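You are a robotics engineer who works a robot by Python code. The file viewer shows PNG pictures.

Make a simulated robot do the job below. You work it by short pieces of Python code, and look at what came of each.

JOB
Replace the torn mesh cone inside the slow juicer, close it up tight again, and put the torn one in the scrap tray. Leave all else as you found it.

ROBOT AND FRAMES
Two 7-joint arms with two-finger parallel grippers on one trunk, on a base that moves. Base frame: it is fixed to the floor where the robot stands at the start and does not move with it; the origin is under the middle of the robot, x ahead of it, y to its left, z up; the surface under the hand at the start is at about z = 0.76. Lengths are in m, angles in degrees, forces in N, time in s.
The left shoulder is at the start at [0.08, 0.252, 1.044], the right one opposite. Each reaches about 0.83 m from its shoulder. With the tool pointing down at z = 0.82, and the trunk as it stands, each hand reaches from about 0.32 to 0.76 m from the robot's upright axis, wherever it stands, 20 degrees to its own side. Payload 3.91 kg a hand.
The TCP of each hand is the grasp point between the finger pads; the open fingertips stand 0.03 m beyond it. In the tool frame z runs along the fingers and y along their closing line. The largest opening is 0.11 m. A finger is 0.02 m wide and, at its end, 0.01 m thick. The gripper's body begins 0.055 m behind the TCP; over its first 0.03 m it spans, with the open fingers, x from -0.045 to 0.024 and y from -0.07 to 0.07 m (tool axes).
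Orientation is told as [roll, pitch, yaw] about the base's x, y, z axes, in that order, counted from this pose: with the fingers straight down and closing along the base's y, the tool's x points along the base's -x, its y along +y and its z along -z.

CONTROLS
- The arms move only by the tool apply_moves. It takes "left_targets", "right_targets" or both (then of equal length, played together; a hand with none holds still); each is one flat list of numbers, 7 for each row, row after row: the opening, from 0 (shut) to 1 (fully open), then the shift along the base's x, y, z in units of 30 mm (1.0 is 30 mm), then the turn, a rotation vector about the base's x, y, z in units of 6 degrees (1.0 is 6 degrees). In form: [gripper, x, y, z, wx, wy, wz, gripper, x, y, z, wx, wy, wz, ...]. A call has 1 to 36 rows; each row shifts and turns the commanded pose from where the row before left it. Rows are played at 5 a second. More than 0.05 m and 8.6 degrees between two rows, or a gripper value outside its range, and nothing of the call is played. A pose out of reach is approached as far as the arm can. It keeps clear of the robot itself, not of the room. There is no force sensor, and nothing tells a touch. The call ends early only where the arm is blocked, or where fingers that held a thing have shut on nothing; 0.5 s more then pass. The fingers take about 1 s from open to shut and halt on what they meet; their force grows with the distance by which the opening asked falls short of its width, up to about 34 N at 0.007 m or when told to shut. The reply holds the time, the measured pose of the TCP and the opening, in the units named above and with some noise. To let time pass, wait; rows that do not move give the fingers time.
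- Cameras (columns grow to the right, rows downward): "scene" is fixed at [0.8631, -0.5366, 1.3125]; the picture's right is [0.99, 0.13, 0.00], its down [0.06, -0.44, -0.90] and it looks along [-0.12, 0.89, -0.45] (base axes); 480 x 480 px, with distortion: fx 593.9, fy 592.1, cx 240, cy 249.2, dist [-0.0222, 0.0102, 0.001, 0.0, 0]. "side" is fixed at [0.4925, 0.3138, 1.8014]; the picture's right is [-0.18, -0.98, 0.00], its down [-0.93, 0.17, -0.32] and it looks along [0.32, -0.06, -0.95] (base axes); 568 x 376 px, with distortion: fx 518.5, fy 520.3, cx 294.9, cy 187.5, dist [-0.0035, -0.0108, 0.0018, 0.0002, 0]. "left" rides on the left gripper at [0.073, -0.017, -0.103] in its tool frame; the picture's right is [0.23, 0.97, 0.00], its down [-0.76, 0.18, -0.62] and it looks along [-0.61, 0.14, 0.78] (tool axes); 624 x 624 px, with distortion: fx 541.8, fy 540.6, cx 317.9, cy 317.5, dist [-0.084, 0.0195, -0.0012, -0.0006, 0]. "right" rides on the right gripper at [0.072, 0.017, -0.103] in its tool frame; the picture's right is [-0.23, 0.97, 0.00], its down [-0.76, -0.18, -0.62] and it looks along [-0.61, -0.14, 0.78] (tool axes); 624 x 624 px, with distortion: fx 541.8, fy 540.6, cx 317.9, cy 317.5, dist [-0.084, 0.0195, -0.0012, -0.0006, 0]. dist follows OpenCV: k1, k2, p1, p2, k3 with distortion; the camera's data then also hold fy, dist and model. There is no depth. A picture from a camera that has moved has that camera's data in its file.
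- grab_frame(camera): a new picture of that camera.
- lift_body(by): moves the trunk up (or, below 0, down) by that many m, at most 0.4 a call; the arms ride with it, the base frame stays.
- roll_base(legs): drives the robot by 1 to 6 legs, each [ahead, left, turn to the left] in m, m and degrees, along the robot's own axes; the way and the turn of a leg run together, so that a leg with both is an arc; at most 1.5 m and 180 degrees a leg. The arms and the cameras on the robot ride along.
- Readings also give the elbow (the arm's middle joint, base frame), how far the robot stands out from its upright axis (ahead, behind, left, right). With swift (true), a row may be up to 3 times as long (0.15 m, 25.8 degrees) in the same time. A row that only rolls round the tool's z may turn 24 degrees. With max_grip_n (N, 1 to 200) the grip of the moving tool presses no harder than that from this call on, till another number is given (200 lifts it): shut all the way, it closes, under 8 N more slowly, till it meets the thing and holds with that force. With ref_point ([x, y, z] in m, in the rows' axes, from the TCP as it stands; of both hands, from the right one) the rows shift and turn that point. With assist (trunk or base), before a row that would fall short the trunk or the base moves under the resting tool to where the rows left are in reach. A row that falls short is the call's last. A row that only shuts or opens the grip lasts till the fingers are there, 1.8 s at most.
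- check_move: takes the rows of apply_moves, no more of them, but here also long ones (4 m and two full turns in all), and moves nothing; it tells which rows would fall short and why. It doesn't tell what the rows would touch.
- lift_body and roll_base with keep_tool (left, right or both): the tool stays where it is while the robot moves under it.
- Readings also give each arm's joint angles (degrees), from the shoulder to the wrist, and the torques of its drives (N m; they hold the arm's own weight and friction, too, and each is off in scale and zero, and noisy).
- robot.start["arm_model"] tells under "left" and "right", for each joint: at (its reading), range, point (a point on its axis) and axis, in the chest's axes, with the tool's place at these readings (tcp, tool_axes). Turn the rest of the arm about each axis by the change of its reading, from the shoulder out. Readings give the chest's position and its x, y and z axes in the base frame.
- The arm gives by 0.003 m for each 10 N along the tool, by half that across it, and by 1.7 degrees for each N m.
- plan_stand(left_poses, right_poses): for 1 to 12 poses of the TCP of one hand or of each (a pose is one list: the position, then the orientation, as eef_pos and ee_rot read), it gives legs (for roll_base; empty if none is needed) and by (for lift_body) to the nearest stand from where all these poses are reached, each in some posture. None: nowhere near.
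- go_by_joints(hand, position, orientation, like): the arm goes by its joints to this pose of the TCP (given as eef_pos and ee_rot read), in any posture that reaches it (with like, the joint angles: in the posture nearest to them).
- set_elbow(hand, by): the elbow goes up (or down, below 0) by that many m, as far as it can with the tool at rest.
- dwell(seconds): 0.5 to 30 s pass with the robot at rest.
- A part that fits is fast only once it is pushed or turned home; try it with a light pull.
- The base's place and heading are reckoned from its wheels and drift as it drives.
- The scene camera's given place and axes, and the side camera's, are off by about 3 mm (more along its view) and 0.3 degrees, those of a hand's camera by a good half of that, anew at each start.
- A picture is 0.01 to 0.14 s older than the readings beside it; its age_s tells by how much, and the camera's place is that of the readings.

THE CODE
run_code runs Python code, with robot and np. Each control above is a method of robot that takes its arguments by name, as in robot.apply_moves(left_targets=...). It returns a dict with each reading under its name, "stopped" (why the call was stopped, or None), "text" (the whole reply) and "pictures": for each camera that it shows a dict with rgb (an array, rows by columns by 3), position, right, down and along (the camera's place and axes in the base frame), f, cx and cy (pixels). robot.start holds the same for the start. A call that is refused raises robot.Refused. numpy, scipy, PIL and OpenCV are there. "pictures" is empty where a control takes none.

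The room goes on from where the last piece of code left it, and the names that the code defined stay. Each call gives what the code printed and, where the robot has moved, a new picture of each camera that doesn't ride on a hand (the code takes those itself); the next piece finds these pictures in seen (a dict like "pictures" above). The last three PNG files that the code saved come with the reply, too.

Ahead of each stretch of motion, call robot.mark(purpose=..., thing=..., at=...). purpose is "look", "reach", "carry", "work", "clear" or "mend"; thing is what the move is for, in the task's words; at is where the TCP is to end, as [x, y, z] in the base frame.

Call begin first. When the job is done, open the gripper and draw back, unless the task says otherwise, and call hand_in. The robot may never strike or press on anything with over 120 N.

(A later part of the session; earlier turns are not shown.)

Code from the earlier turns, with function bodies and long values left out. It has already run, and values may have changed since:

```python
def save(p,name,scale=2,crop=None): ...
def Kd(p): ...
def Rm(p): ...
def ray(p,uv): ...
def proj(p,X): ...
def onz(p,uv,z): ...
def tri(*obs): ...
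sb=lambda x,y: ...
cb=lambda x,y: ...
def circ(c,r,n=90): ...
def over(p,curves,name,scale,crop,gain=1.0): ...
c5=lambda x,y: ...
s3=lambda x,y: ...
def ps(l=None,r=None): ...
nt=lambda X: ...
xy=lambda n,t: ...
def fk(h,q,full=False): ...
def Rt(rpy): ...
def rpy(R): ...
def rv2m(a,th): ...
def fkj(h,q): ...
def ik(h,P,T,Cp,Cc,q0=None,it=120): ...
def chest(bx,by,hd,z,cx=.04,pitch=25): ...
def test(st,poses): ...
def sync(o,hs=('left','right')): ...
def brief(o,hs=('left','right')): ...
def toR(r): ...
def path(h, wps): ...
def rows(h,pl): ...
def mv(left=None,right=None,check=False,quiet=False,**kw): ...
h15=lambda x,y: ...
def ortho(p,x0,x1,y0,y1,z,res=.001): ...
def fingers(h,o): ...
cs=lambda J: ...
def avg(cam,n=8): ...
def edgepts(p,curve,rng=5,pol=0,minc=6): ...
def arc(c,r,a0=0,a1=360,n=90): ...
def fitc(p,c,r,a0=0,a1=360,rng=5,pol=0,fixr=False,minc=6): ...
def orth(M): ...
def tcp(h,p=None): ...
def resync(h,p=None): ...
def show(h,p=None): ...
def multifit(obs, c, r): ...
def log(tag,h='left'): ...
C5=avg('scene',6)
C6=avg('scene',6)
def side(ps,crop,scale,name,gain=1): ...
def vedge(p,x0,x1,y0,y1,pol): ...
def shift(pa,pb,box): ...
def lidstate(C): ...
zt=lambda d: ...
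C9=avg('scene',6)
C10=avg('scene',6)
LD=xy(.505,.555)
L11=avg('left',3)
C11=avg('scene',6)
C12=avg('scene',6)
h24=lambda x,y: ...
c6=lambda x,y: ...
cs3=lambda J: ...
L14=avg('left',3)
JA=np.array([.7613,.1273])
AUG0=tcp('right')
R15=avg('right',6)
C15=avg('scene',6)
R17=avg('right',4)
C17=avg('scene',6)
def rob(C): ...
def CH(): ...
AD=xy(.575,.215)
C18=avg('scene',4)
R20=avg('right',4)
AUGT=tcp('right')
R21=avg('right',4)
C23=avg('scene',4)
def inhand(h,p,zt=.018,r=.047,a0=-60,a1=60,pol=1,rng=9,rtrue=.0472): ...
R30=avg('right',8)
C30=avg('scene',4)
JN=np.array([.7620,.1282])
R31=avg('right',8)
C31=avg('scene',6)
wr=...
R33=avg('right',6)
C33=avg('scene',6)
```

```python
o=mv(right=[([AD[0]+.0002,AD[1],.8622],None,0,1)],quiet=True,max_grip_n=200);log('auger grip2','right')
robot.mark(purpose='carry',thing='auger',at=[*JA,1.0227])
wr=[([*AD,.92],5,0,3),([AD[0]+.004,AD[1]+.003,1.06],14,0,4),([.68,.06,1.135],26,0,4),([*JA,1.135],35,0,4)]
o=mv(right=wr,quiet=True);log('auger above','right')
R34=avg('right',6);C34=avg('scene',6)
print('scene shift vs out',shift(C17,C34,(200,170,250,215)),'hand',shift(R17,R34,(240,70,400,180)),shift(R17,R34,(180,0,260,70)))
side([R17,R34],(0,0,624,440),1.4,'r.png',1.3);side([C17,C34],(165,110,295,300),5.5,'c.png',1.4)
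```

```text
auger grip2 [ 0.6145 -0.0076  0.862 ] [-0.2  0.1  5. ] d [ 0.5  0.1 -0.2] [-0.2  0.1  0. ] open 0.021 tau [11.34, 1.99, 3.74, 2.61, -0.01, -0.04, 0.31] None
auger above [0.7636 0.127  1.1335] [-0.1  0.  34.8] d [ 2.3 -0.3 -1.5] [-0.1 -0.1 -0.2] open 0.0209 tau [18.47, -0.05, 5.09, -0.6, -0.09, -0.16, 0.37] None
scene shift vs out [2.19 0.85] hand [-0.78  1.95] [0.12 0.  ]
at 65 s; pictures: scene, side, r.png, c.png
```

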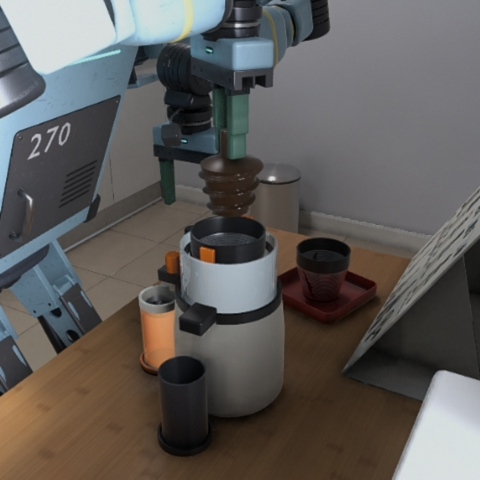

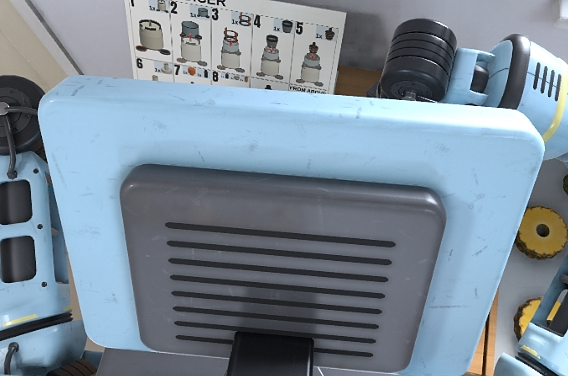

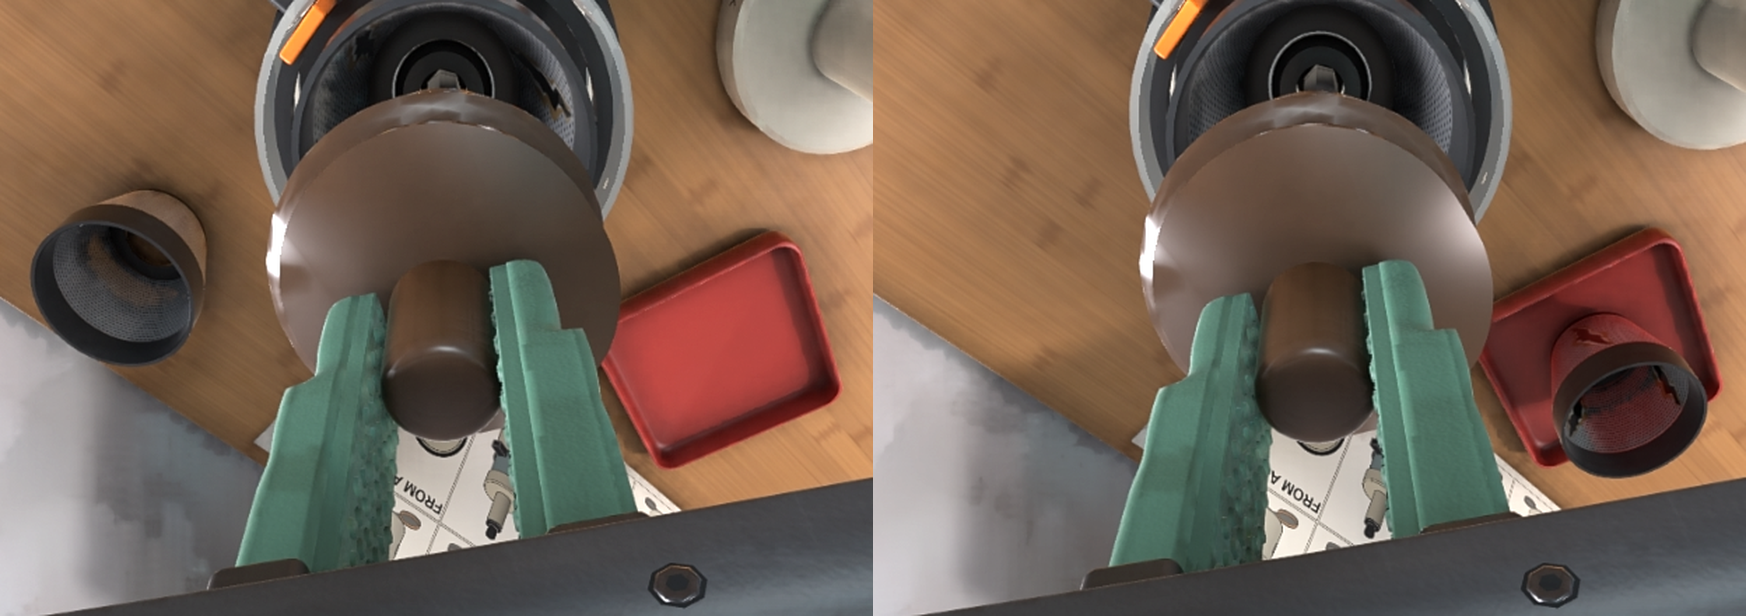

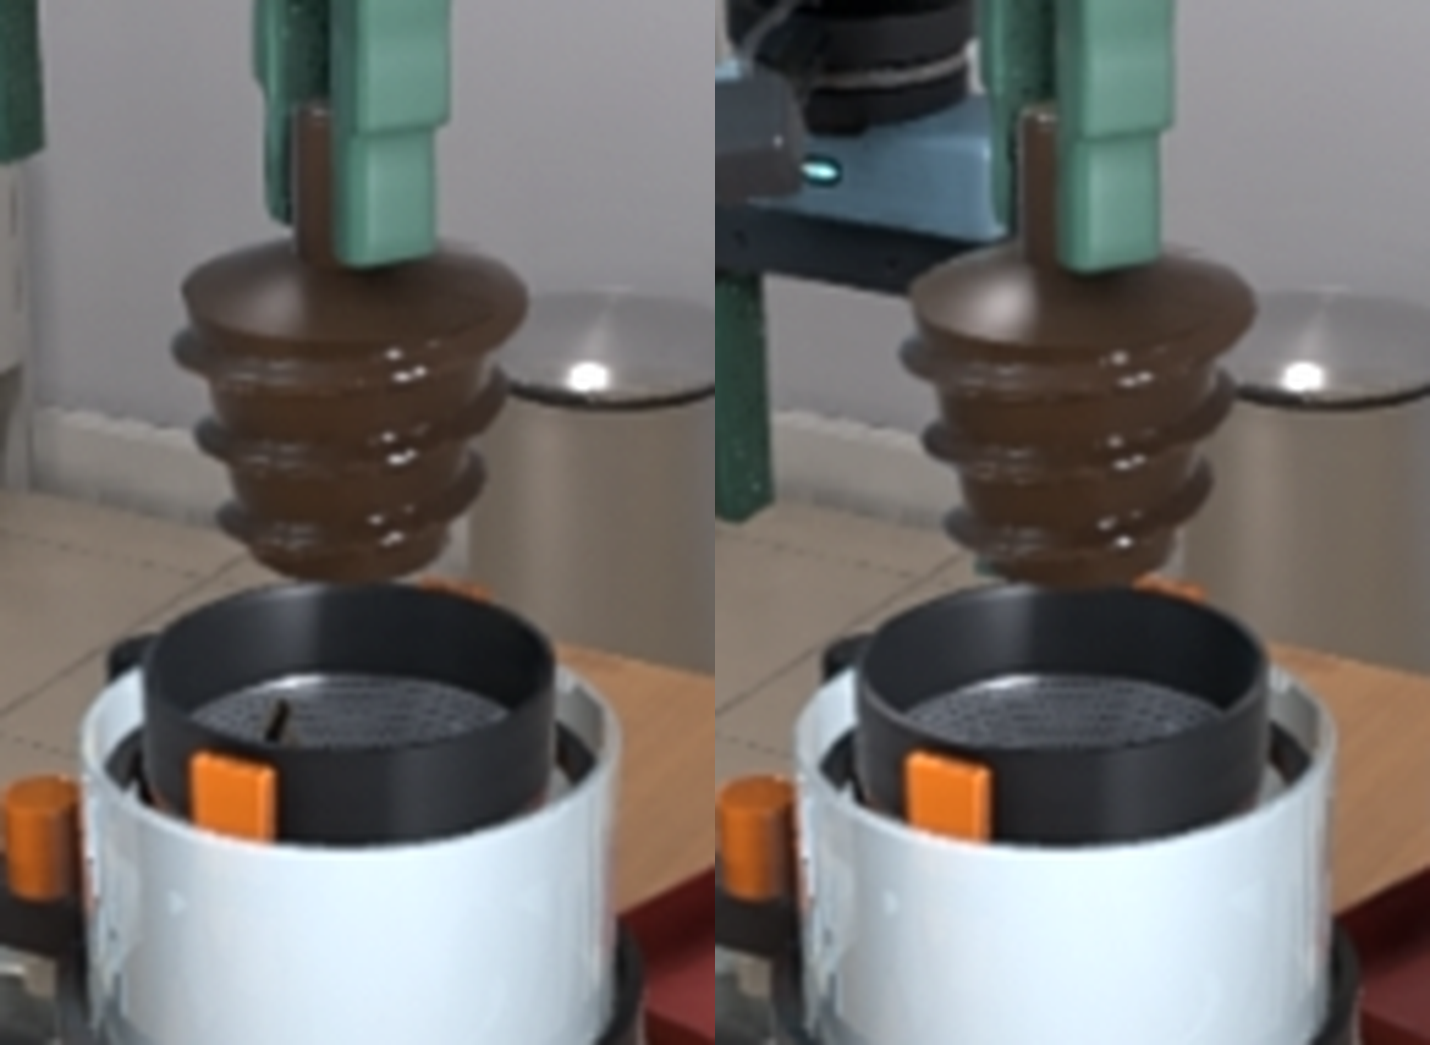

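```python
JB=JA+np.array([-.0005,-.0003])
o=mv(right=[([*JB,1.068],35,0,4)],quiet=True);log('a','right')
e=tcp('right')[0][:2]-(AUG0[0][:2]+[-.0003,-.0002]);print(e)
JB=JB-np.clip(e*.6,-.0015,.0015)
ok=True
for z,n in((1.046,3),(1.0212,3)):
    o=mv(right=[([*JB,z],35,0,n)],quiet=True);log('a','right')
    if tcp('right')[0][2]-z>.0025: ok=False;break
R35=avg('right',6);C35=avg('scene',6)
print(ok,'scene shift vs first',shift(C15,C35,(210,190,255,240)),'hand',shift(R15,R35,(240,20,400,180)))
side([R15,R35],(0,0,624,440),1.4,'r.png',1.5);side([C15,C35],(165,150,295,330),5.5,'c.png',1.4)
```

```text
a [0.7618 0.1261 1.0667] [-0.3 -0.  34.7] d [ 1.  -0.9 -1.3] [-0.2 -0.1 -0.3] open 0.0209 tau [18.59, 0.11, 4.95, -0.48, 0.09, -0.1, 0.26] None
[ 0.0006 -0.0002]
a [0.7601 0.1273 1.0459] [ 0.   0.  34.8] d [-0.3  0.2 -0.1] [ 0.   0.  -0.2] open 0.0209 tau [19.26, 0.2, 5.21, 0.21, -0.08, 0.16, 0.35] None
a [0.7597 0.127  1.0232] [-0.1 -0.  34.7] d [-0.7 -0.1  2. ] [-0.  -0.1 -0.3] open 0.0209 tau [16.11, -0.37, 3.57, -0.02, -0.31, 0.03, 0.3] None
True scene shift vs first [-1.22  0.05] hand [-0.11  2.74]
at 69 s; pictures: scene, side, r.png, c.png
```

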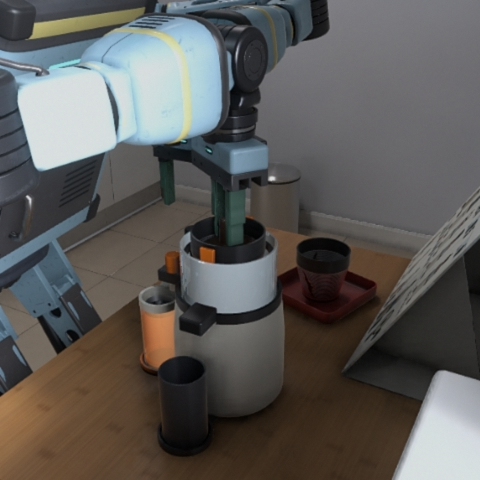

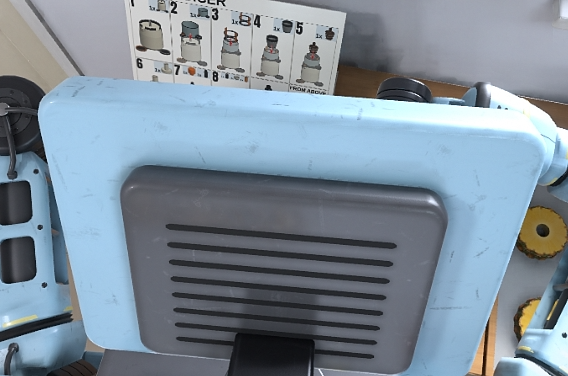

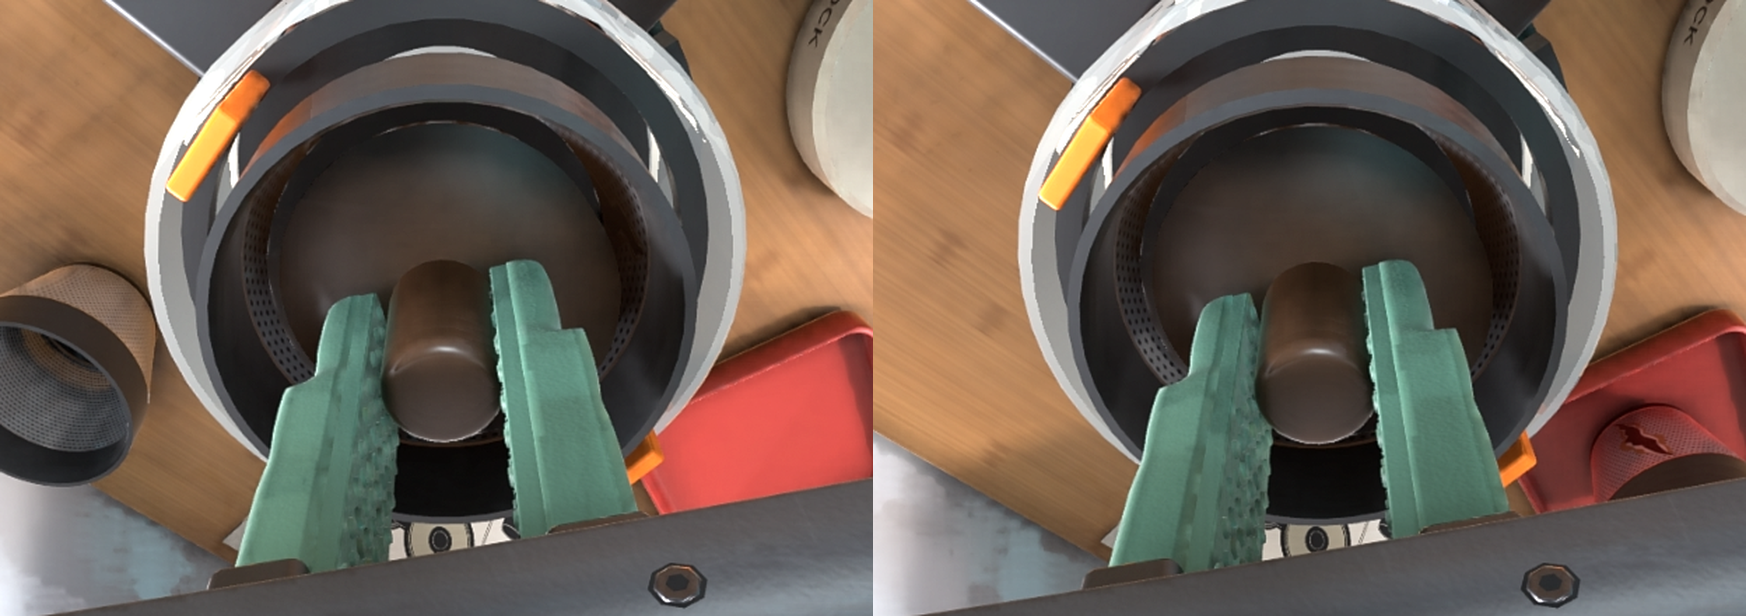

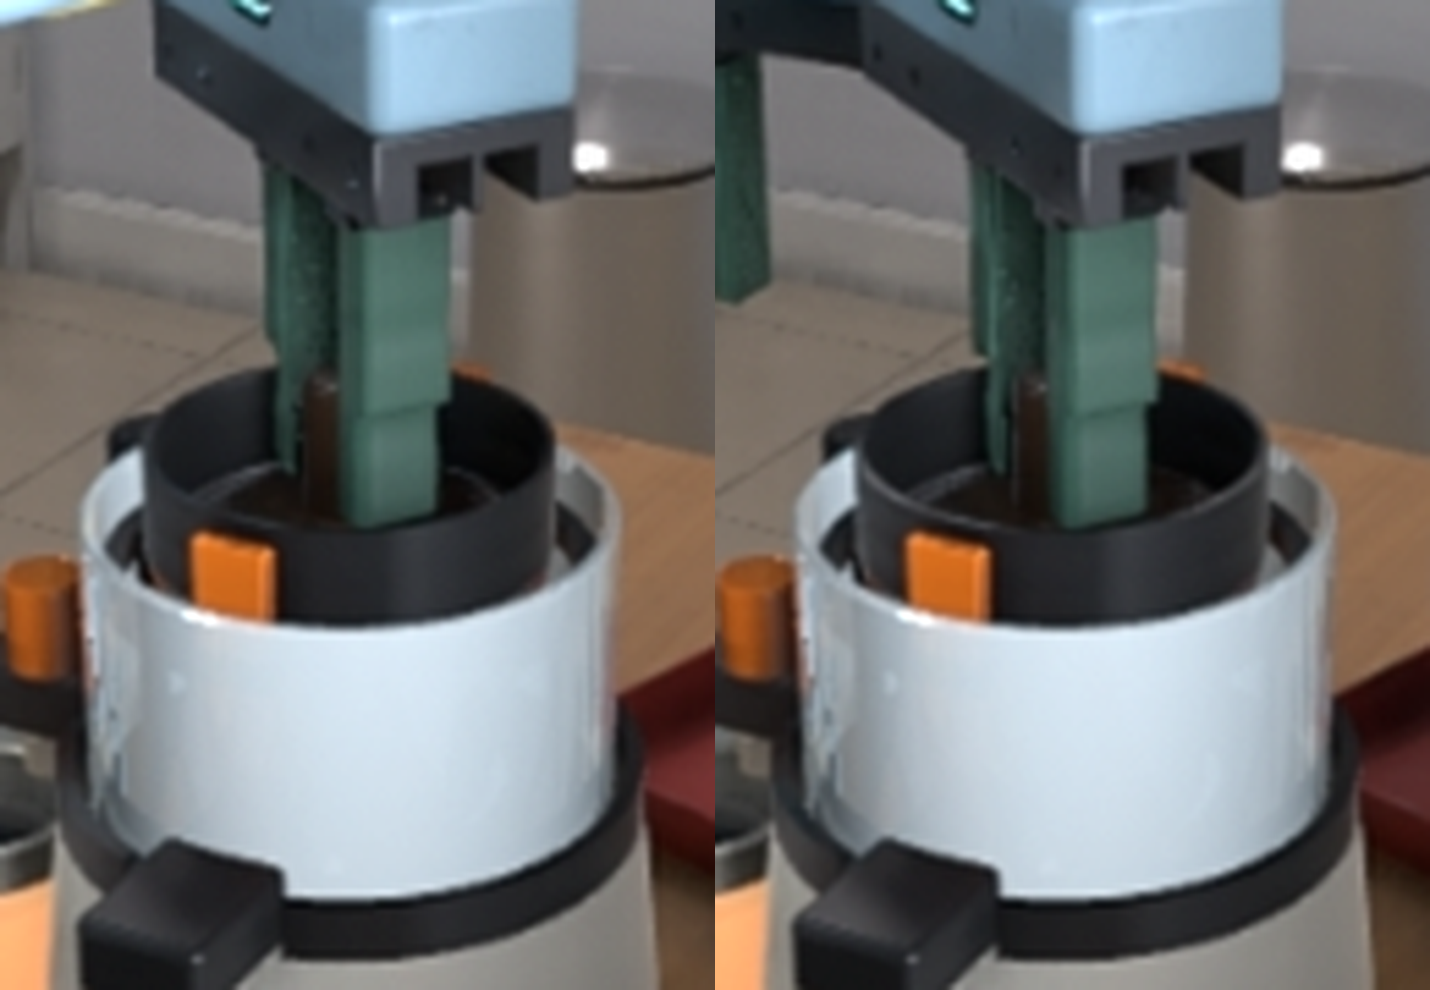

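```python
robot.mark(purpose='clear',thing='auger',at=[.59,-.07,1.075])
o=mv(right=[([JB[0]+.0006,JB[1],1.023],None,.42,1)],quiet=True)
robot.mark(purpose='reach',thing='slow juicer lid',at=[*LD,.859])
o=mv(right=[([JB[0]+.0006,JB[1],1.075],35,.42,3),([.68,.04,1.085],20,.7,4),([.59,-.07,1.075],0,1,5)],left=[(None,None,None,4),([*LD,.92],70,.72,3),([*LD,.859],70,.72,5)],quiet=True);log('at lid')
L36=avg('left',4);C36=avg('scene',6)
print('auger vs first',shift(C12,C36,(216,214,245,245)),shift(C11,C36,(216,214,245,245)),'lid in hand cam',shift(L14,L36,(240,200,400,330)))
side([L14,L36],(0,0,624,440),1.4,'l.png',1.2);side([C11,C36],(165,190,295,330),5.5,'c.png',1.4)
```

```text
at lid [0.6708 0.3353 0.8592] [ 0.1 -0.2 69.7] d [-0.9  0.8  0.2] [ 0.3 -0.  -0.3] open 0.0791 tau [15.8, 0.13, 6.76, 1.21, -0.12, 0.06, -0.1] None
auger vs first [-0.    0.12] [0.01 0.07] lid in hand cam [-1.68  1.81]
at 72 s; pictures: scene, side, l.png, c.png
```

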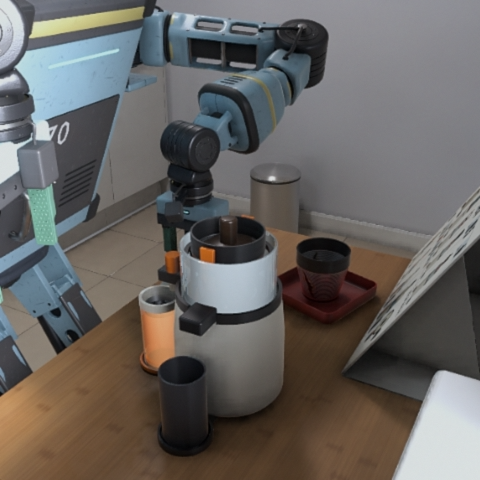

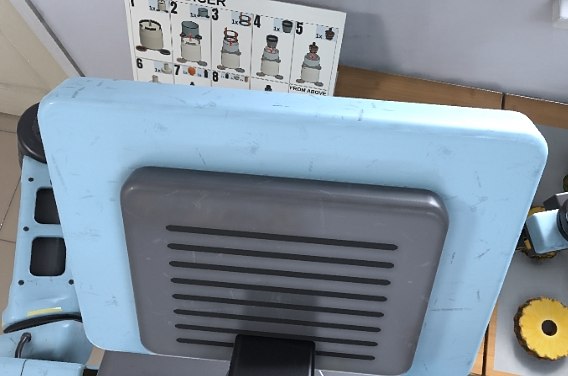

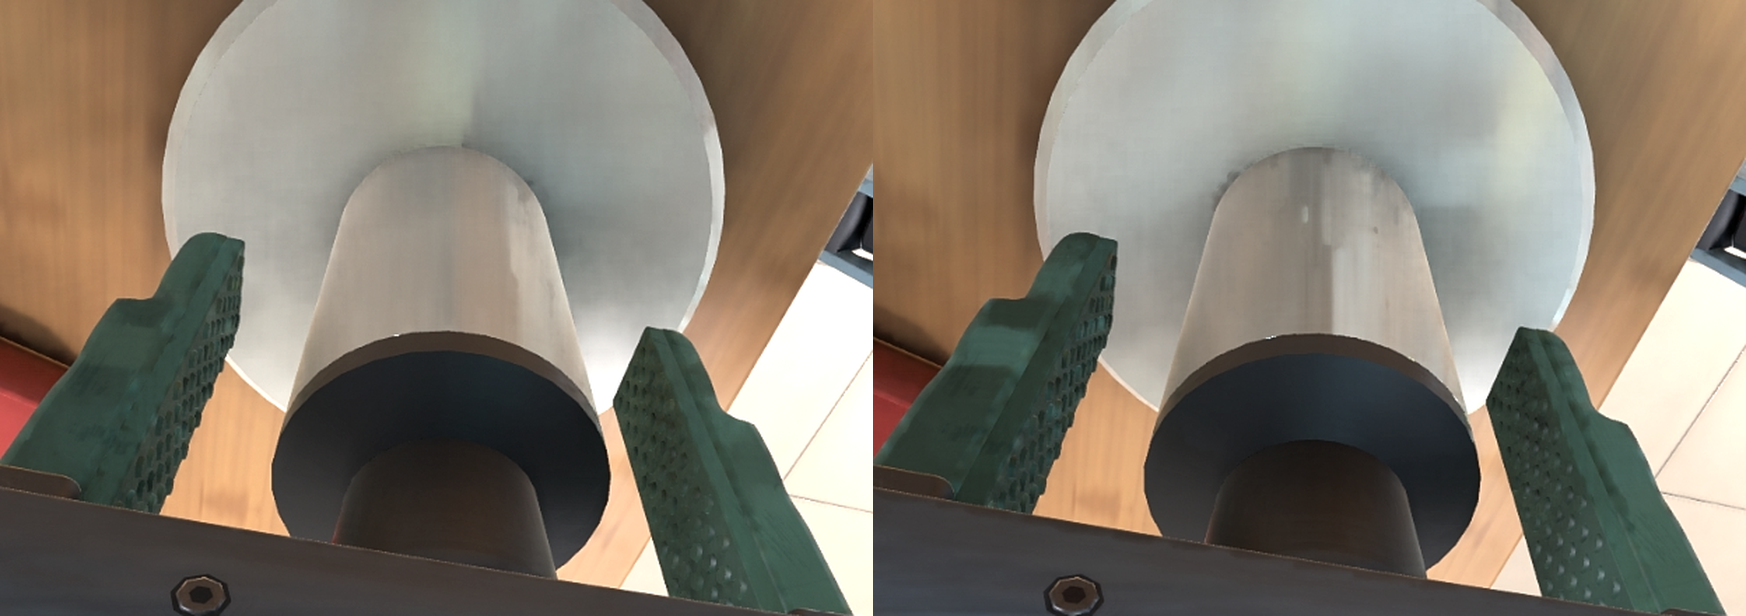

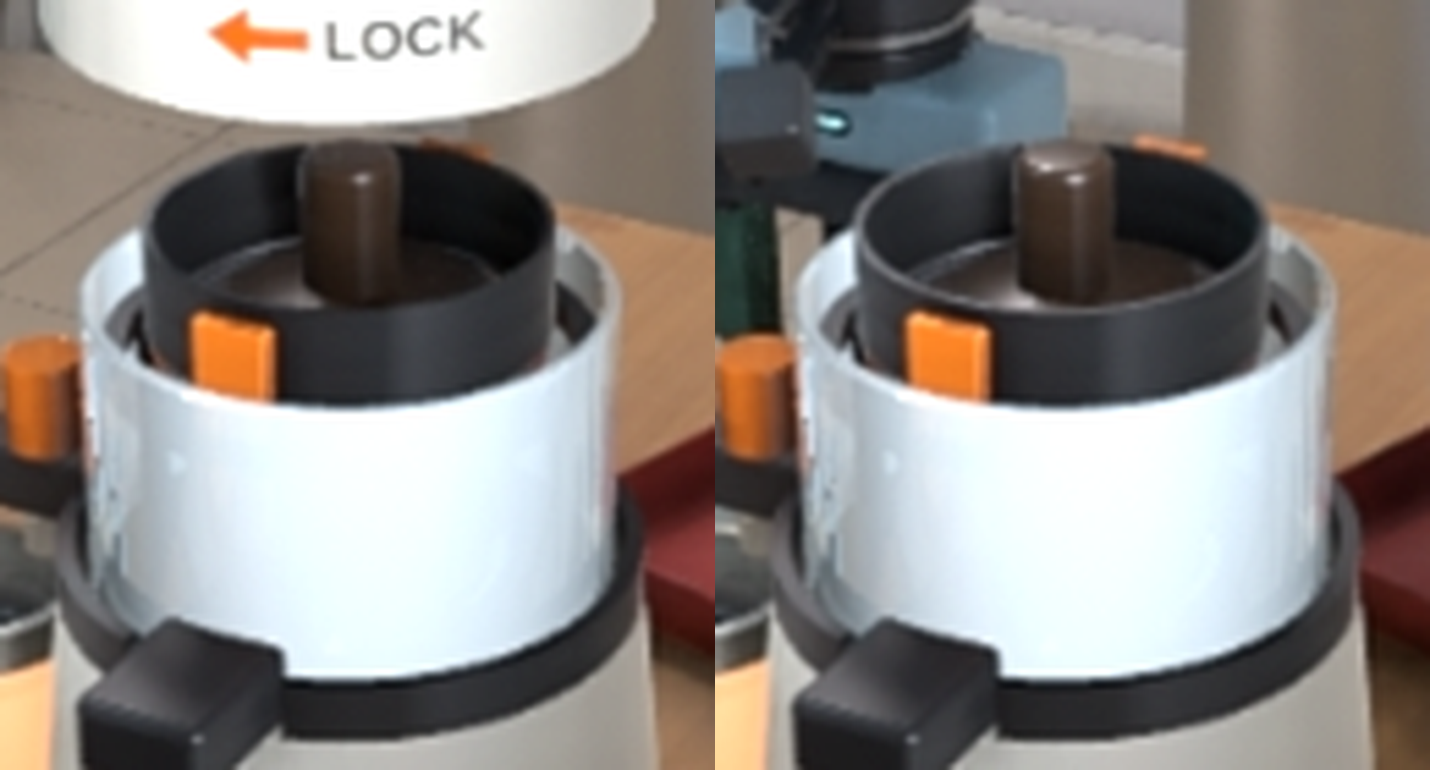

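```python
o=mv(left=[([LD[0]+.0005,LD[1],.859],None,0,1)],quiet=True,max_grip_n=200);log('lid grip2')
L37=avg('left',3)
JD=np.array([.7605,.1262])
robot.mark(purpose='carry',thing='slow juicer lid',at=[*JD,1.080])
wl=[([*LD,.92],70,0,3),([LD[0]+.003,LD[1]-.004,1.07],78,0,5),([.72,.235,1.15],84,0,4),([JD[0]-.002,JD[1]+.006,1.15],88,0,4),([*JD,1.114],88,0,3)]
o=mv(left=wl,quiet=True);log('lid above')
L38=avg('left',3);C38=avg('scene',6)
print('in hand',shift(L11,L38,(240,200,400,330)))
P,R=tcp('left',L38)
over(rob(C38),[circ([P[0],P[1],P[2]-.0985],.0668),circ([*JA,.9865],.0617)],'a.png',7,(165,150,295,300),1.2)
side([C10,C38,C11],(165,130,295,330),4.5,'c.png',1.2)
```

```text
lid grip2 [0.6725 0.3359 0.8591] [-0.  -0.2 69.7] d [0.3 1.4 0.1] [ 0.2 -0.1 -0.3] open 0.0488 tau [15.41, 0.46, 6.7, 0.95, -0.01, -0.01, -0.17] None
lid above [0.7615 0.128  1.1149] [-0.1 -0.2 87.8] d [1.  1.8 0.9] [ 0.2 -0.1 -0.2] open 0.0488 tau [19.53, 4.07, 7.73, -3.73, -0.04, -0.04, -0.16] None
in hand [-0.23  0.17]
at 78 s; pictures: scene, side, a.png, c.png
```

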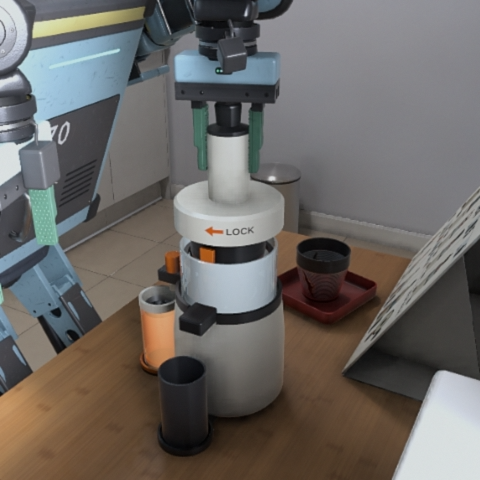

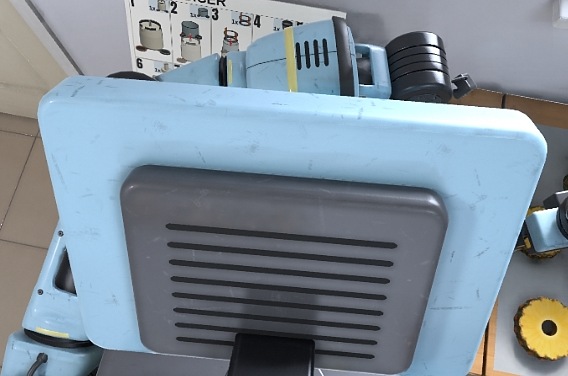

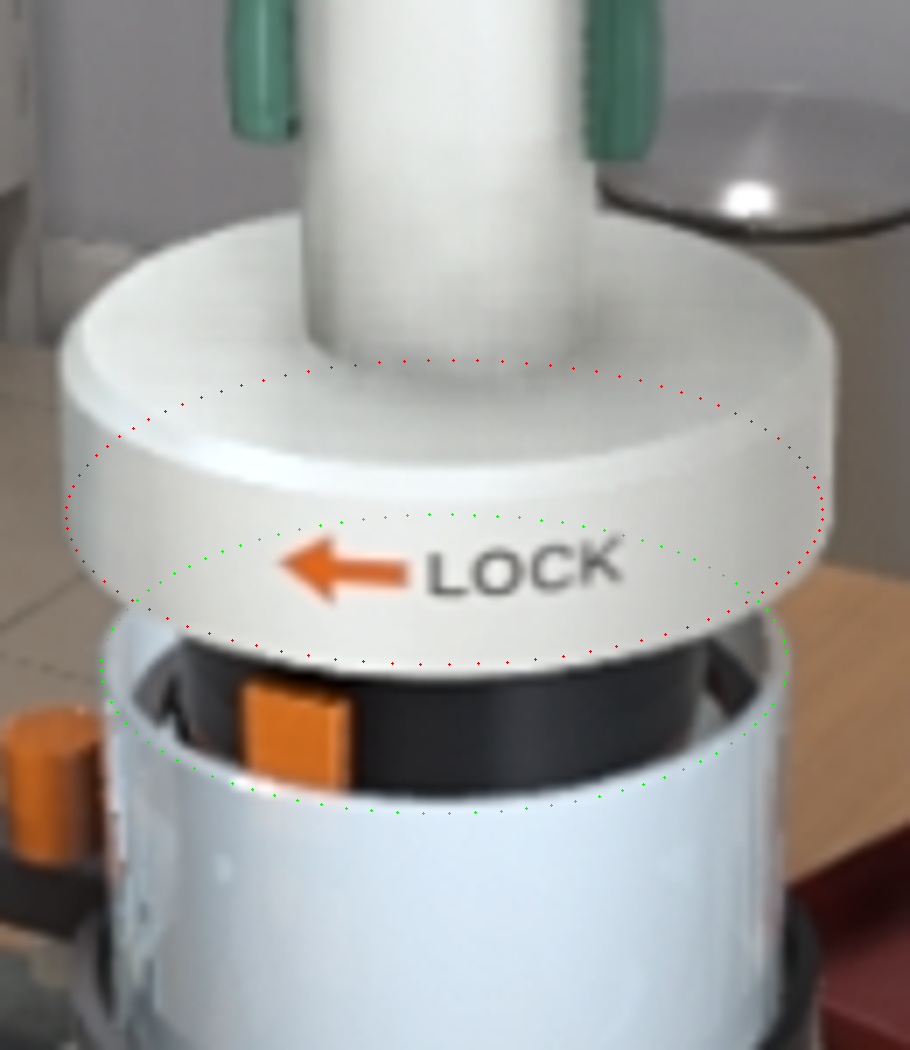

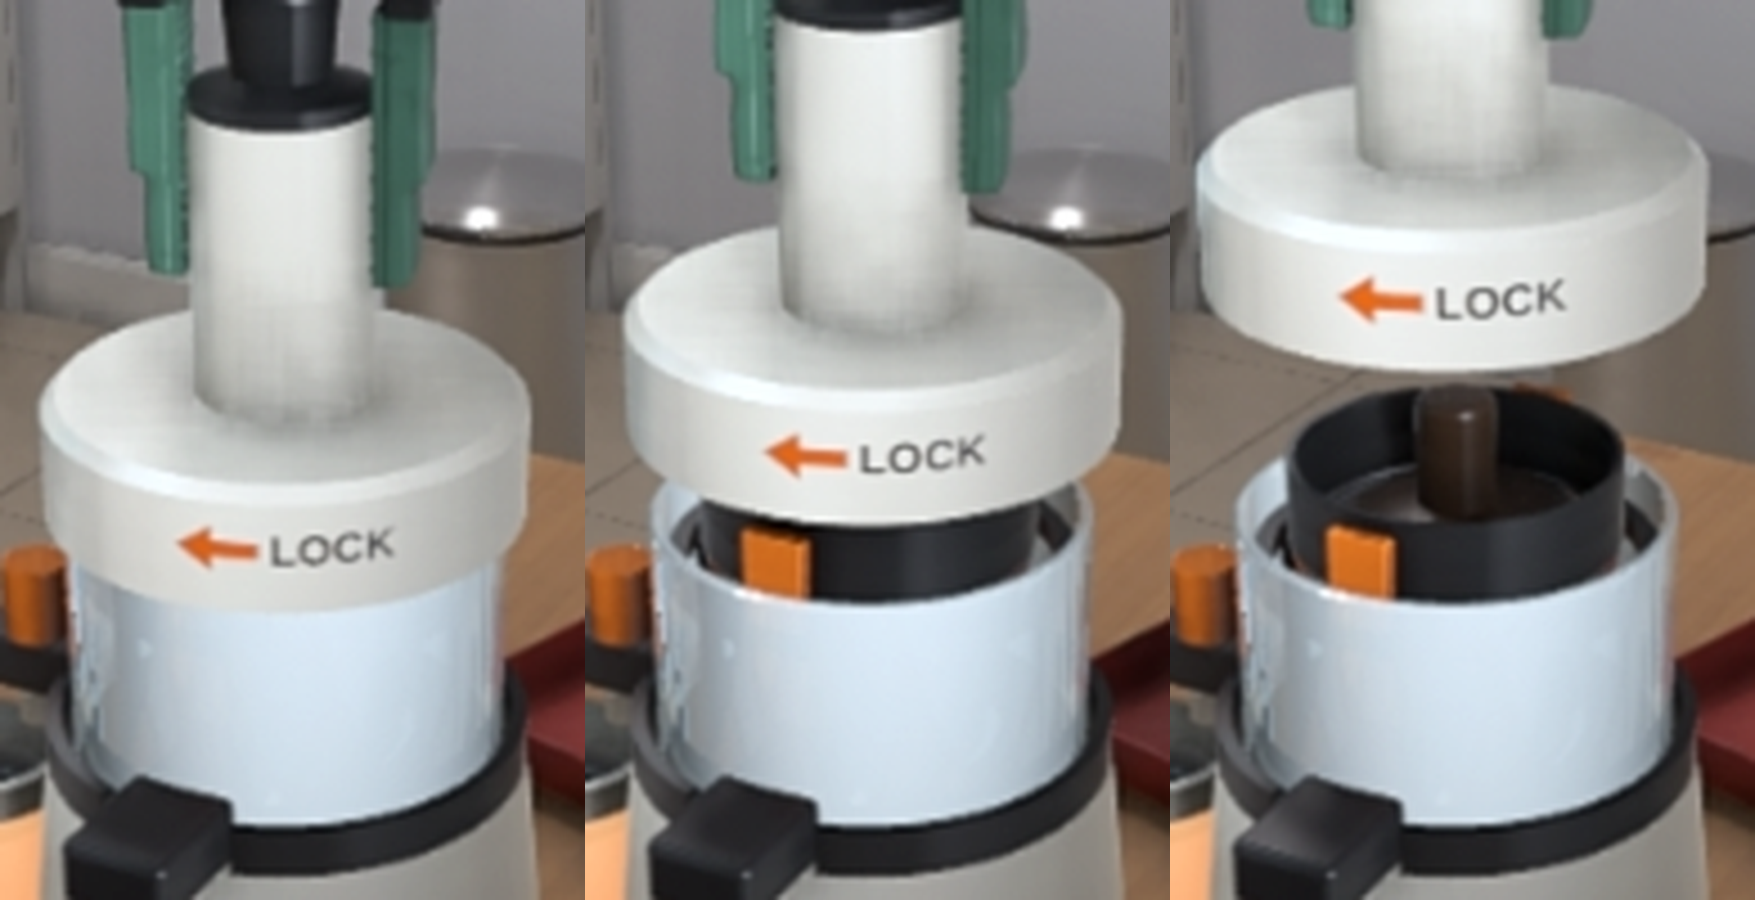

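```python
JD=np.array([.7601,.1262])
o=mv(left=[([*JD,1.091],88,0,2),([*JD,1.0785],88,0,3)],quiet=True);log('lid on')
L39=avg('left',3);C39=avg('scene',6);lidstate(C39)
side([C9,C39],(130,120,300,360),5,'c.png')
```

```text
lid on [0.7604 0.128  1.0807] [-0.1 -0.1 87.9] d [0.3 1.8 2.2] [ 0.1 -0.1 -0.1] open 0.0488 tau [18.92, 2.77, 7.92, -2.98, 0.23, 0.0, -0.1] None
   lid bottom 272.44 flange 165.34 spout [-0.68 -0.08] plug [ 1.78 -0.4 ] cup [0.02 0.02]
at 79 s; pictures: scene, side, c.png
```

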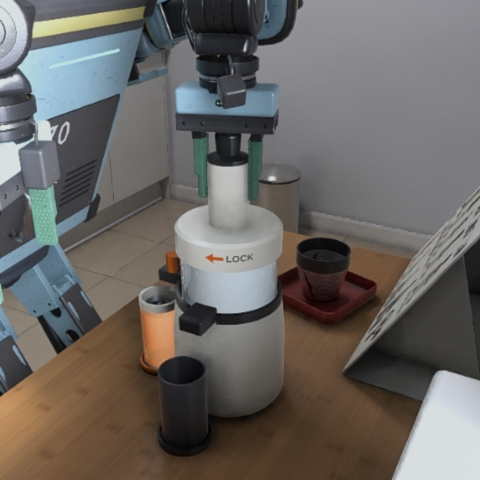

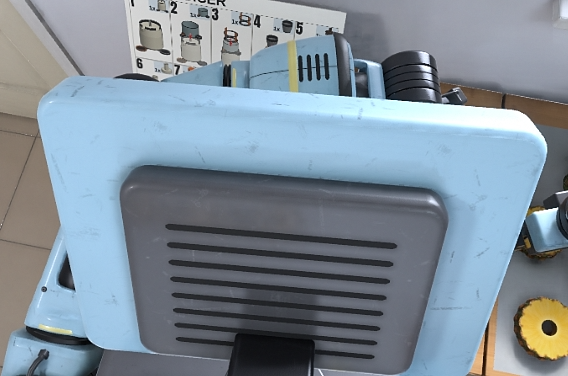

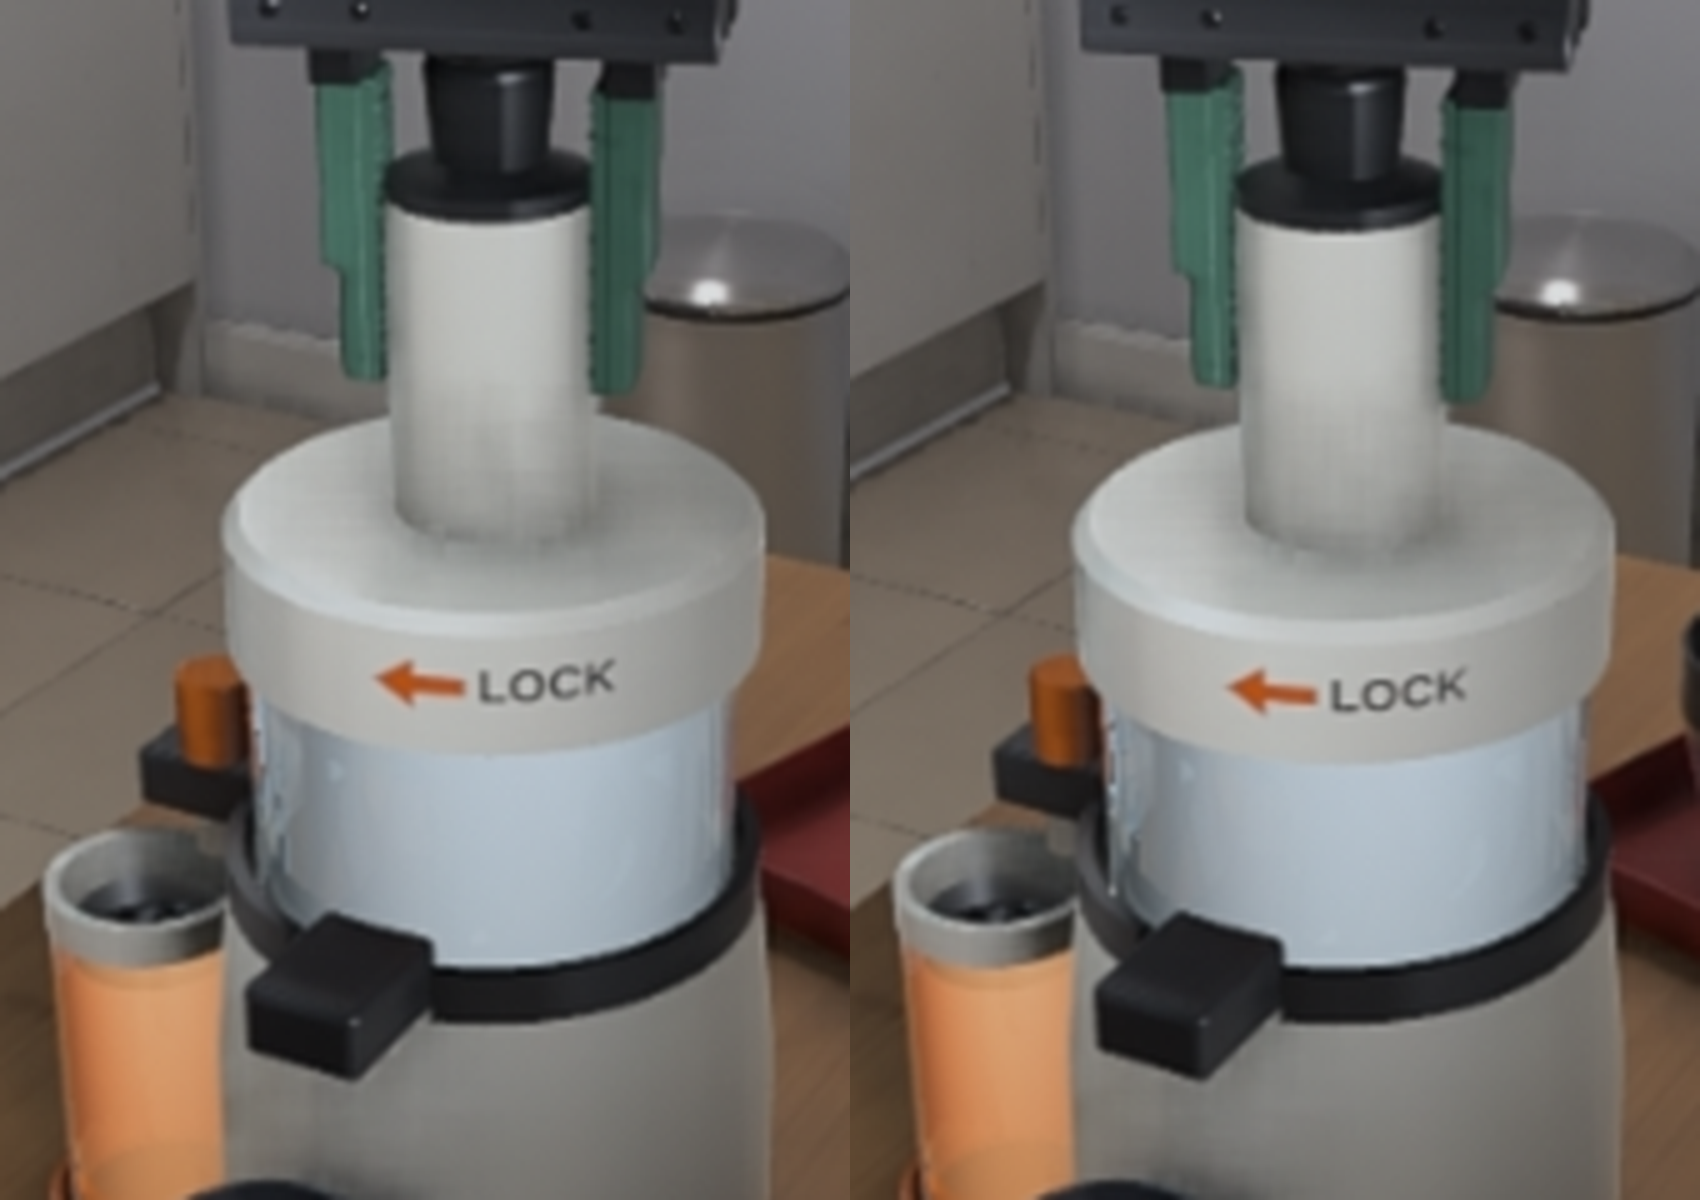

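```python
robot.mark(purpose='work',thing='slow juicer lid',at=[*JD,1.0765])
o=mv(left=[([*JD,1.0835],89,0,1)],quiet=True);log('eased')
C40=avg('scene',6);lidstate(C40)
if vedge(C40,222,234,264,284,0)<270.9 and abs(shift(C39,C40,(176,314,204,334))[1])<.3:
    o=mv(left=[([*JD,1.0835],64,0,3),([*JD,1.0782],64,0,2)],quiet=True);log('start')
    C41=avg('scene',6);lidstate(C41)
    o=mv(left=[([JD[0]+.0003,JD[1],1.0762],0,0,6)],quiet=True);log('screw')
    C42=avg('scene',6);lidstate(C42)
    side([C41,C42],(130,120,300,360),5,'c.png')
```

```text
eased [0.76   0.1269 1.0851] [-0.  -0.1 88.6] d [-0.1  0.7  1.6] [ 0.1 -0.  -0.4] open 0.0488 tau [19.28, 4.3, 8.18, -3.69, 0.0, 0.07, -0.12] None
   lid bottom 270.47 flange 163.26 spout [-0.44 -0.11] plug [ 1.4  -0.35] cup [0.01 0.  ]
start [0.7604 0.1285 1.0798] [-0.1  0.1 63.8] d [0.3 2.3 1.6] [-0.1 -0.  -0.2] open 0.0488 tau [17.77, 3.55, 7.47, -2.43, -0.01, -0.19, -0.06] None
   lid bottom 272.46 flange 165.26 spout [-1.03  0.03] plug [ 0.99 -0.18] cup [0.02 0.03]
screw [0.76   0.1261 1.0775] [-0.1  0.  -0.1] d [-0.4 -0.1  1.3] [-0.1  0.  -0.1] open 0.0488 tau [18.25, 2.49, 7.9, -2.07, -0.17, 0.12, -0.22] None
   lid bottom 274.05 flange 167.16 spout [-1.02  0.02] plug [ 1.16 -0.23] cup [0.01 0.03]
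at 82 s; pictures: scene, side, c.png
```

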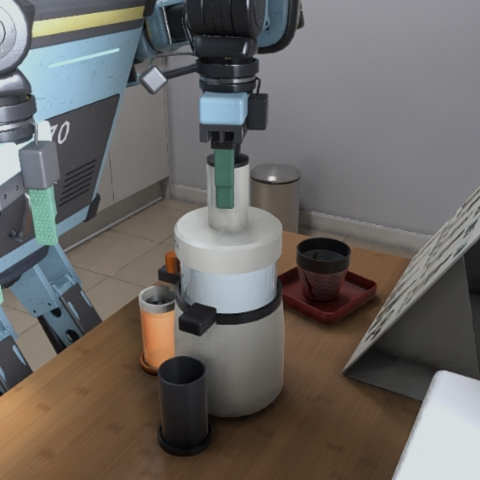

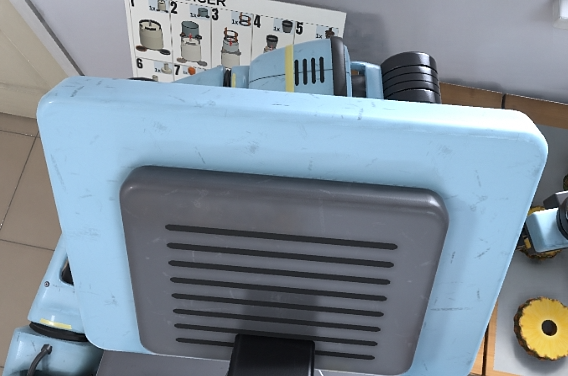

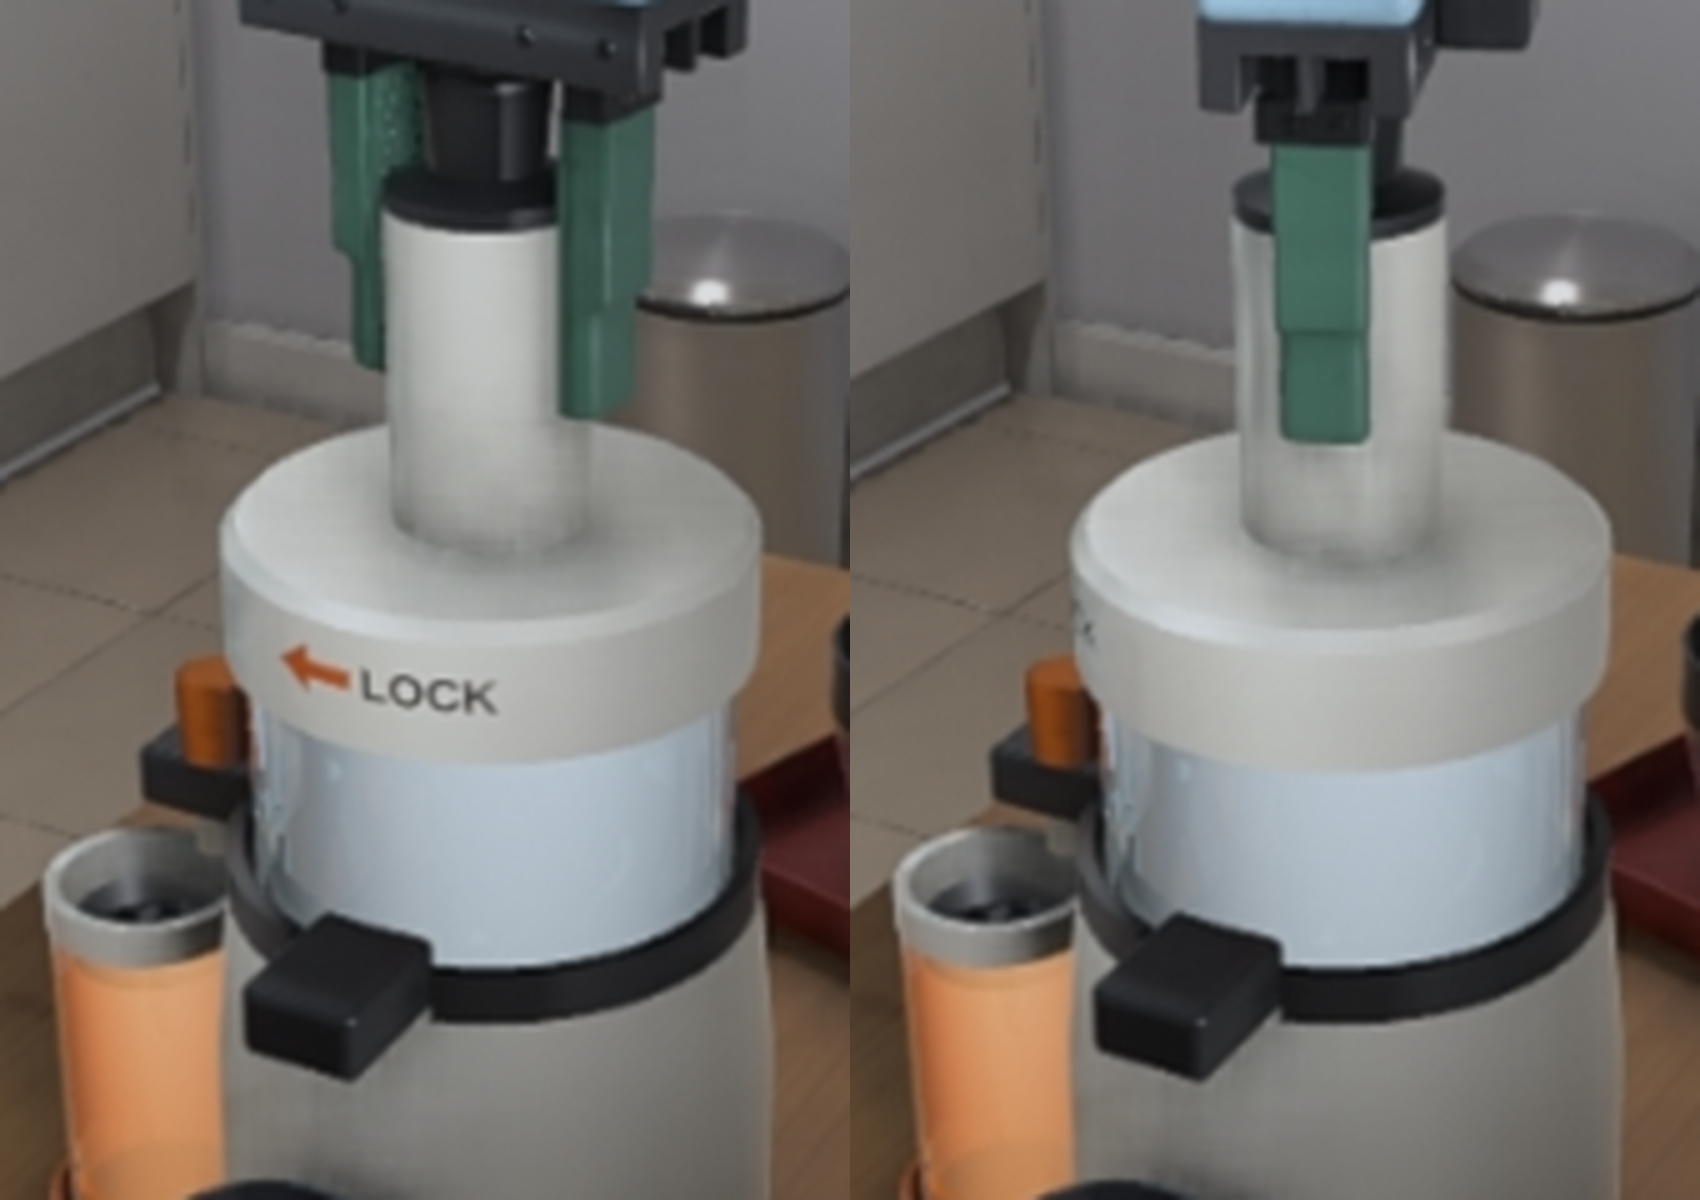

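```python
for yaw,n in((-17,3),(-25,2),(-31,2),(-37,2)):
    o=mv(left=[([JD[0]+.0005,JD[1],1.0757],yaw,0,n)],quiet=True);log('screw')
    C43=avg('scene',6);lidstate(C43)
    if o['left_joint torques'][6]<-.5 or abs(shift(C6,C43,(155,350,210,400))).max()>.4: break
side([C5,C43],(130,120,300,360),5,'c.png')
```

```text
screw [0.7608 0.1261 1.078 ] [  0.    0.1 -16.8] d [ 0.2 -0.1  2.3] [0.  0.1 0.2] open 0.0488 tau [18.2, 1.75, 7.54, -2.11, -0.04, 0.12, -0.4] None
   lid bottom 274.36 flange 167.55 spout [-6.24 -1.65] plug [ 5.02 -2.91] cup [0.04 0.02]
screw [0.7618 0.1257 1.0773] [  0.    0.1 -25.4] d [ 1.2 -0.5  1.6] [ 0.1  0.1 -0.4] open 0.0486 tau [18.11, 2.36, 7.76, -2.11, 0.03, 0.4, -0.15] None
   lid bottom 274.56 flange 167.76 spout [-6.38 -1.61] plug [ 5.11 -2.97] cup [0.03 0.02]
screw [0.762  0.1248 1.0775] [ -0.2  -0.  -30.3] d [ 1.4 -1.4  1.8] [-0.1  0.1  0.7] open 0.0487 tau [18.4, 2.51, 7.77, -0.96, 0.05, 0.62, -0.52] None
   lid bottom 274.53 flange 167.7 spout [-6.33 -1.53] plug [ 0.92 -1.8 ] cup [0.04 0.02]
at 84 s; pictures: scene, side, c.png
```

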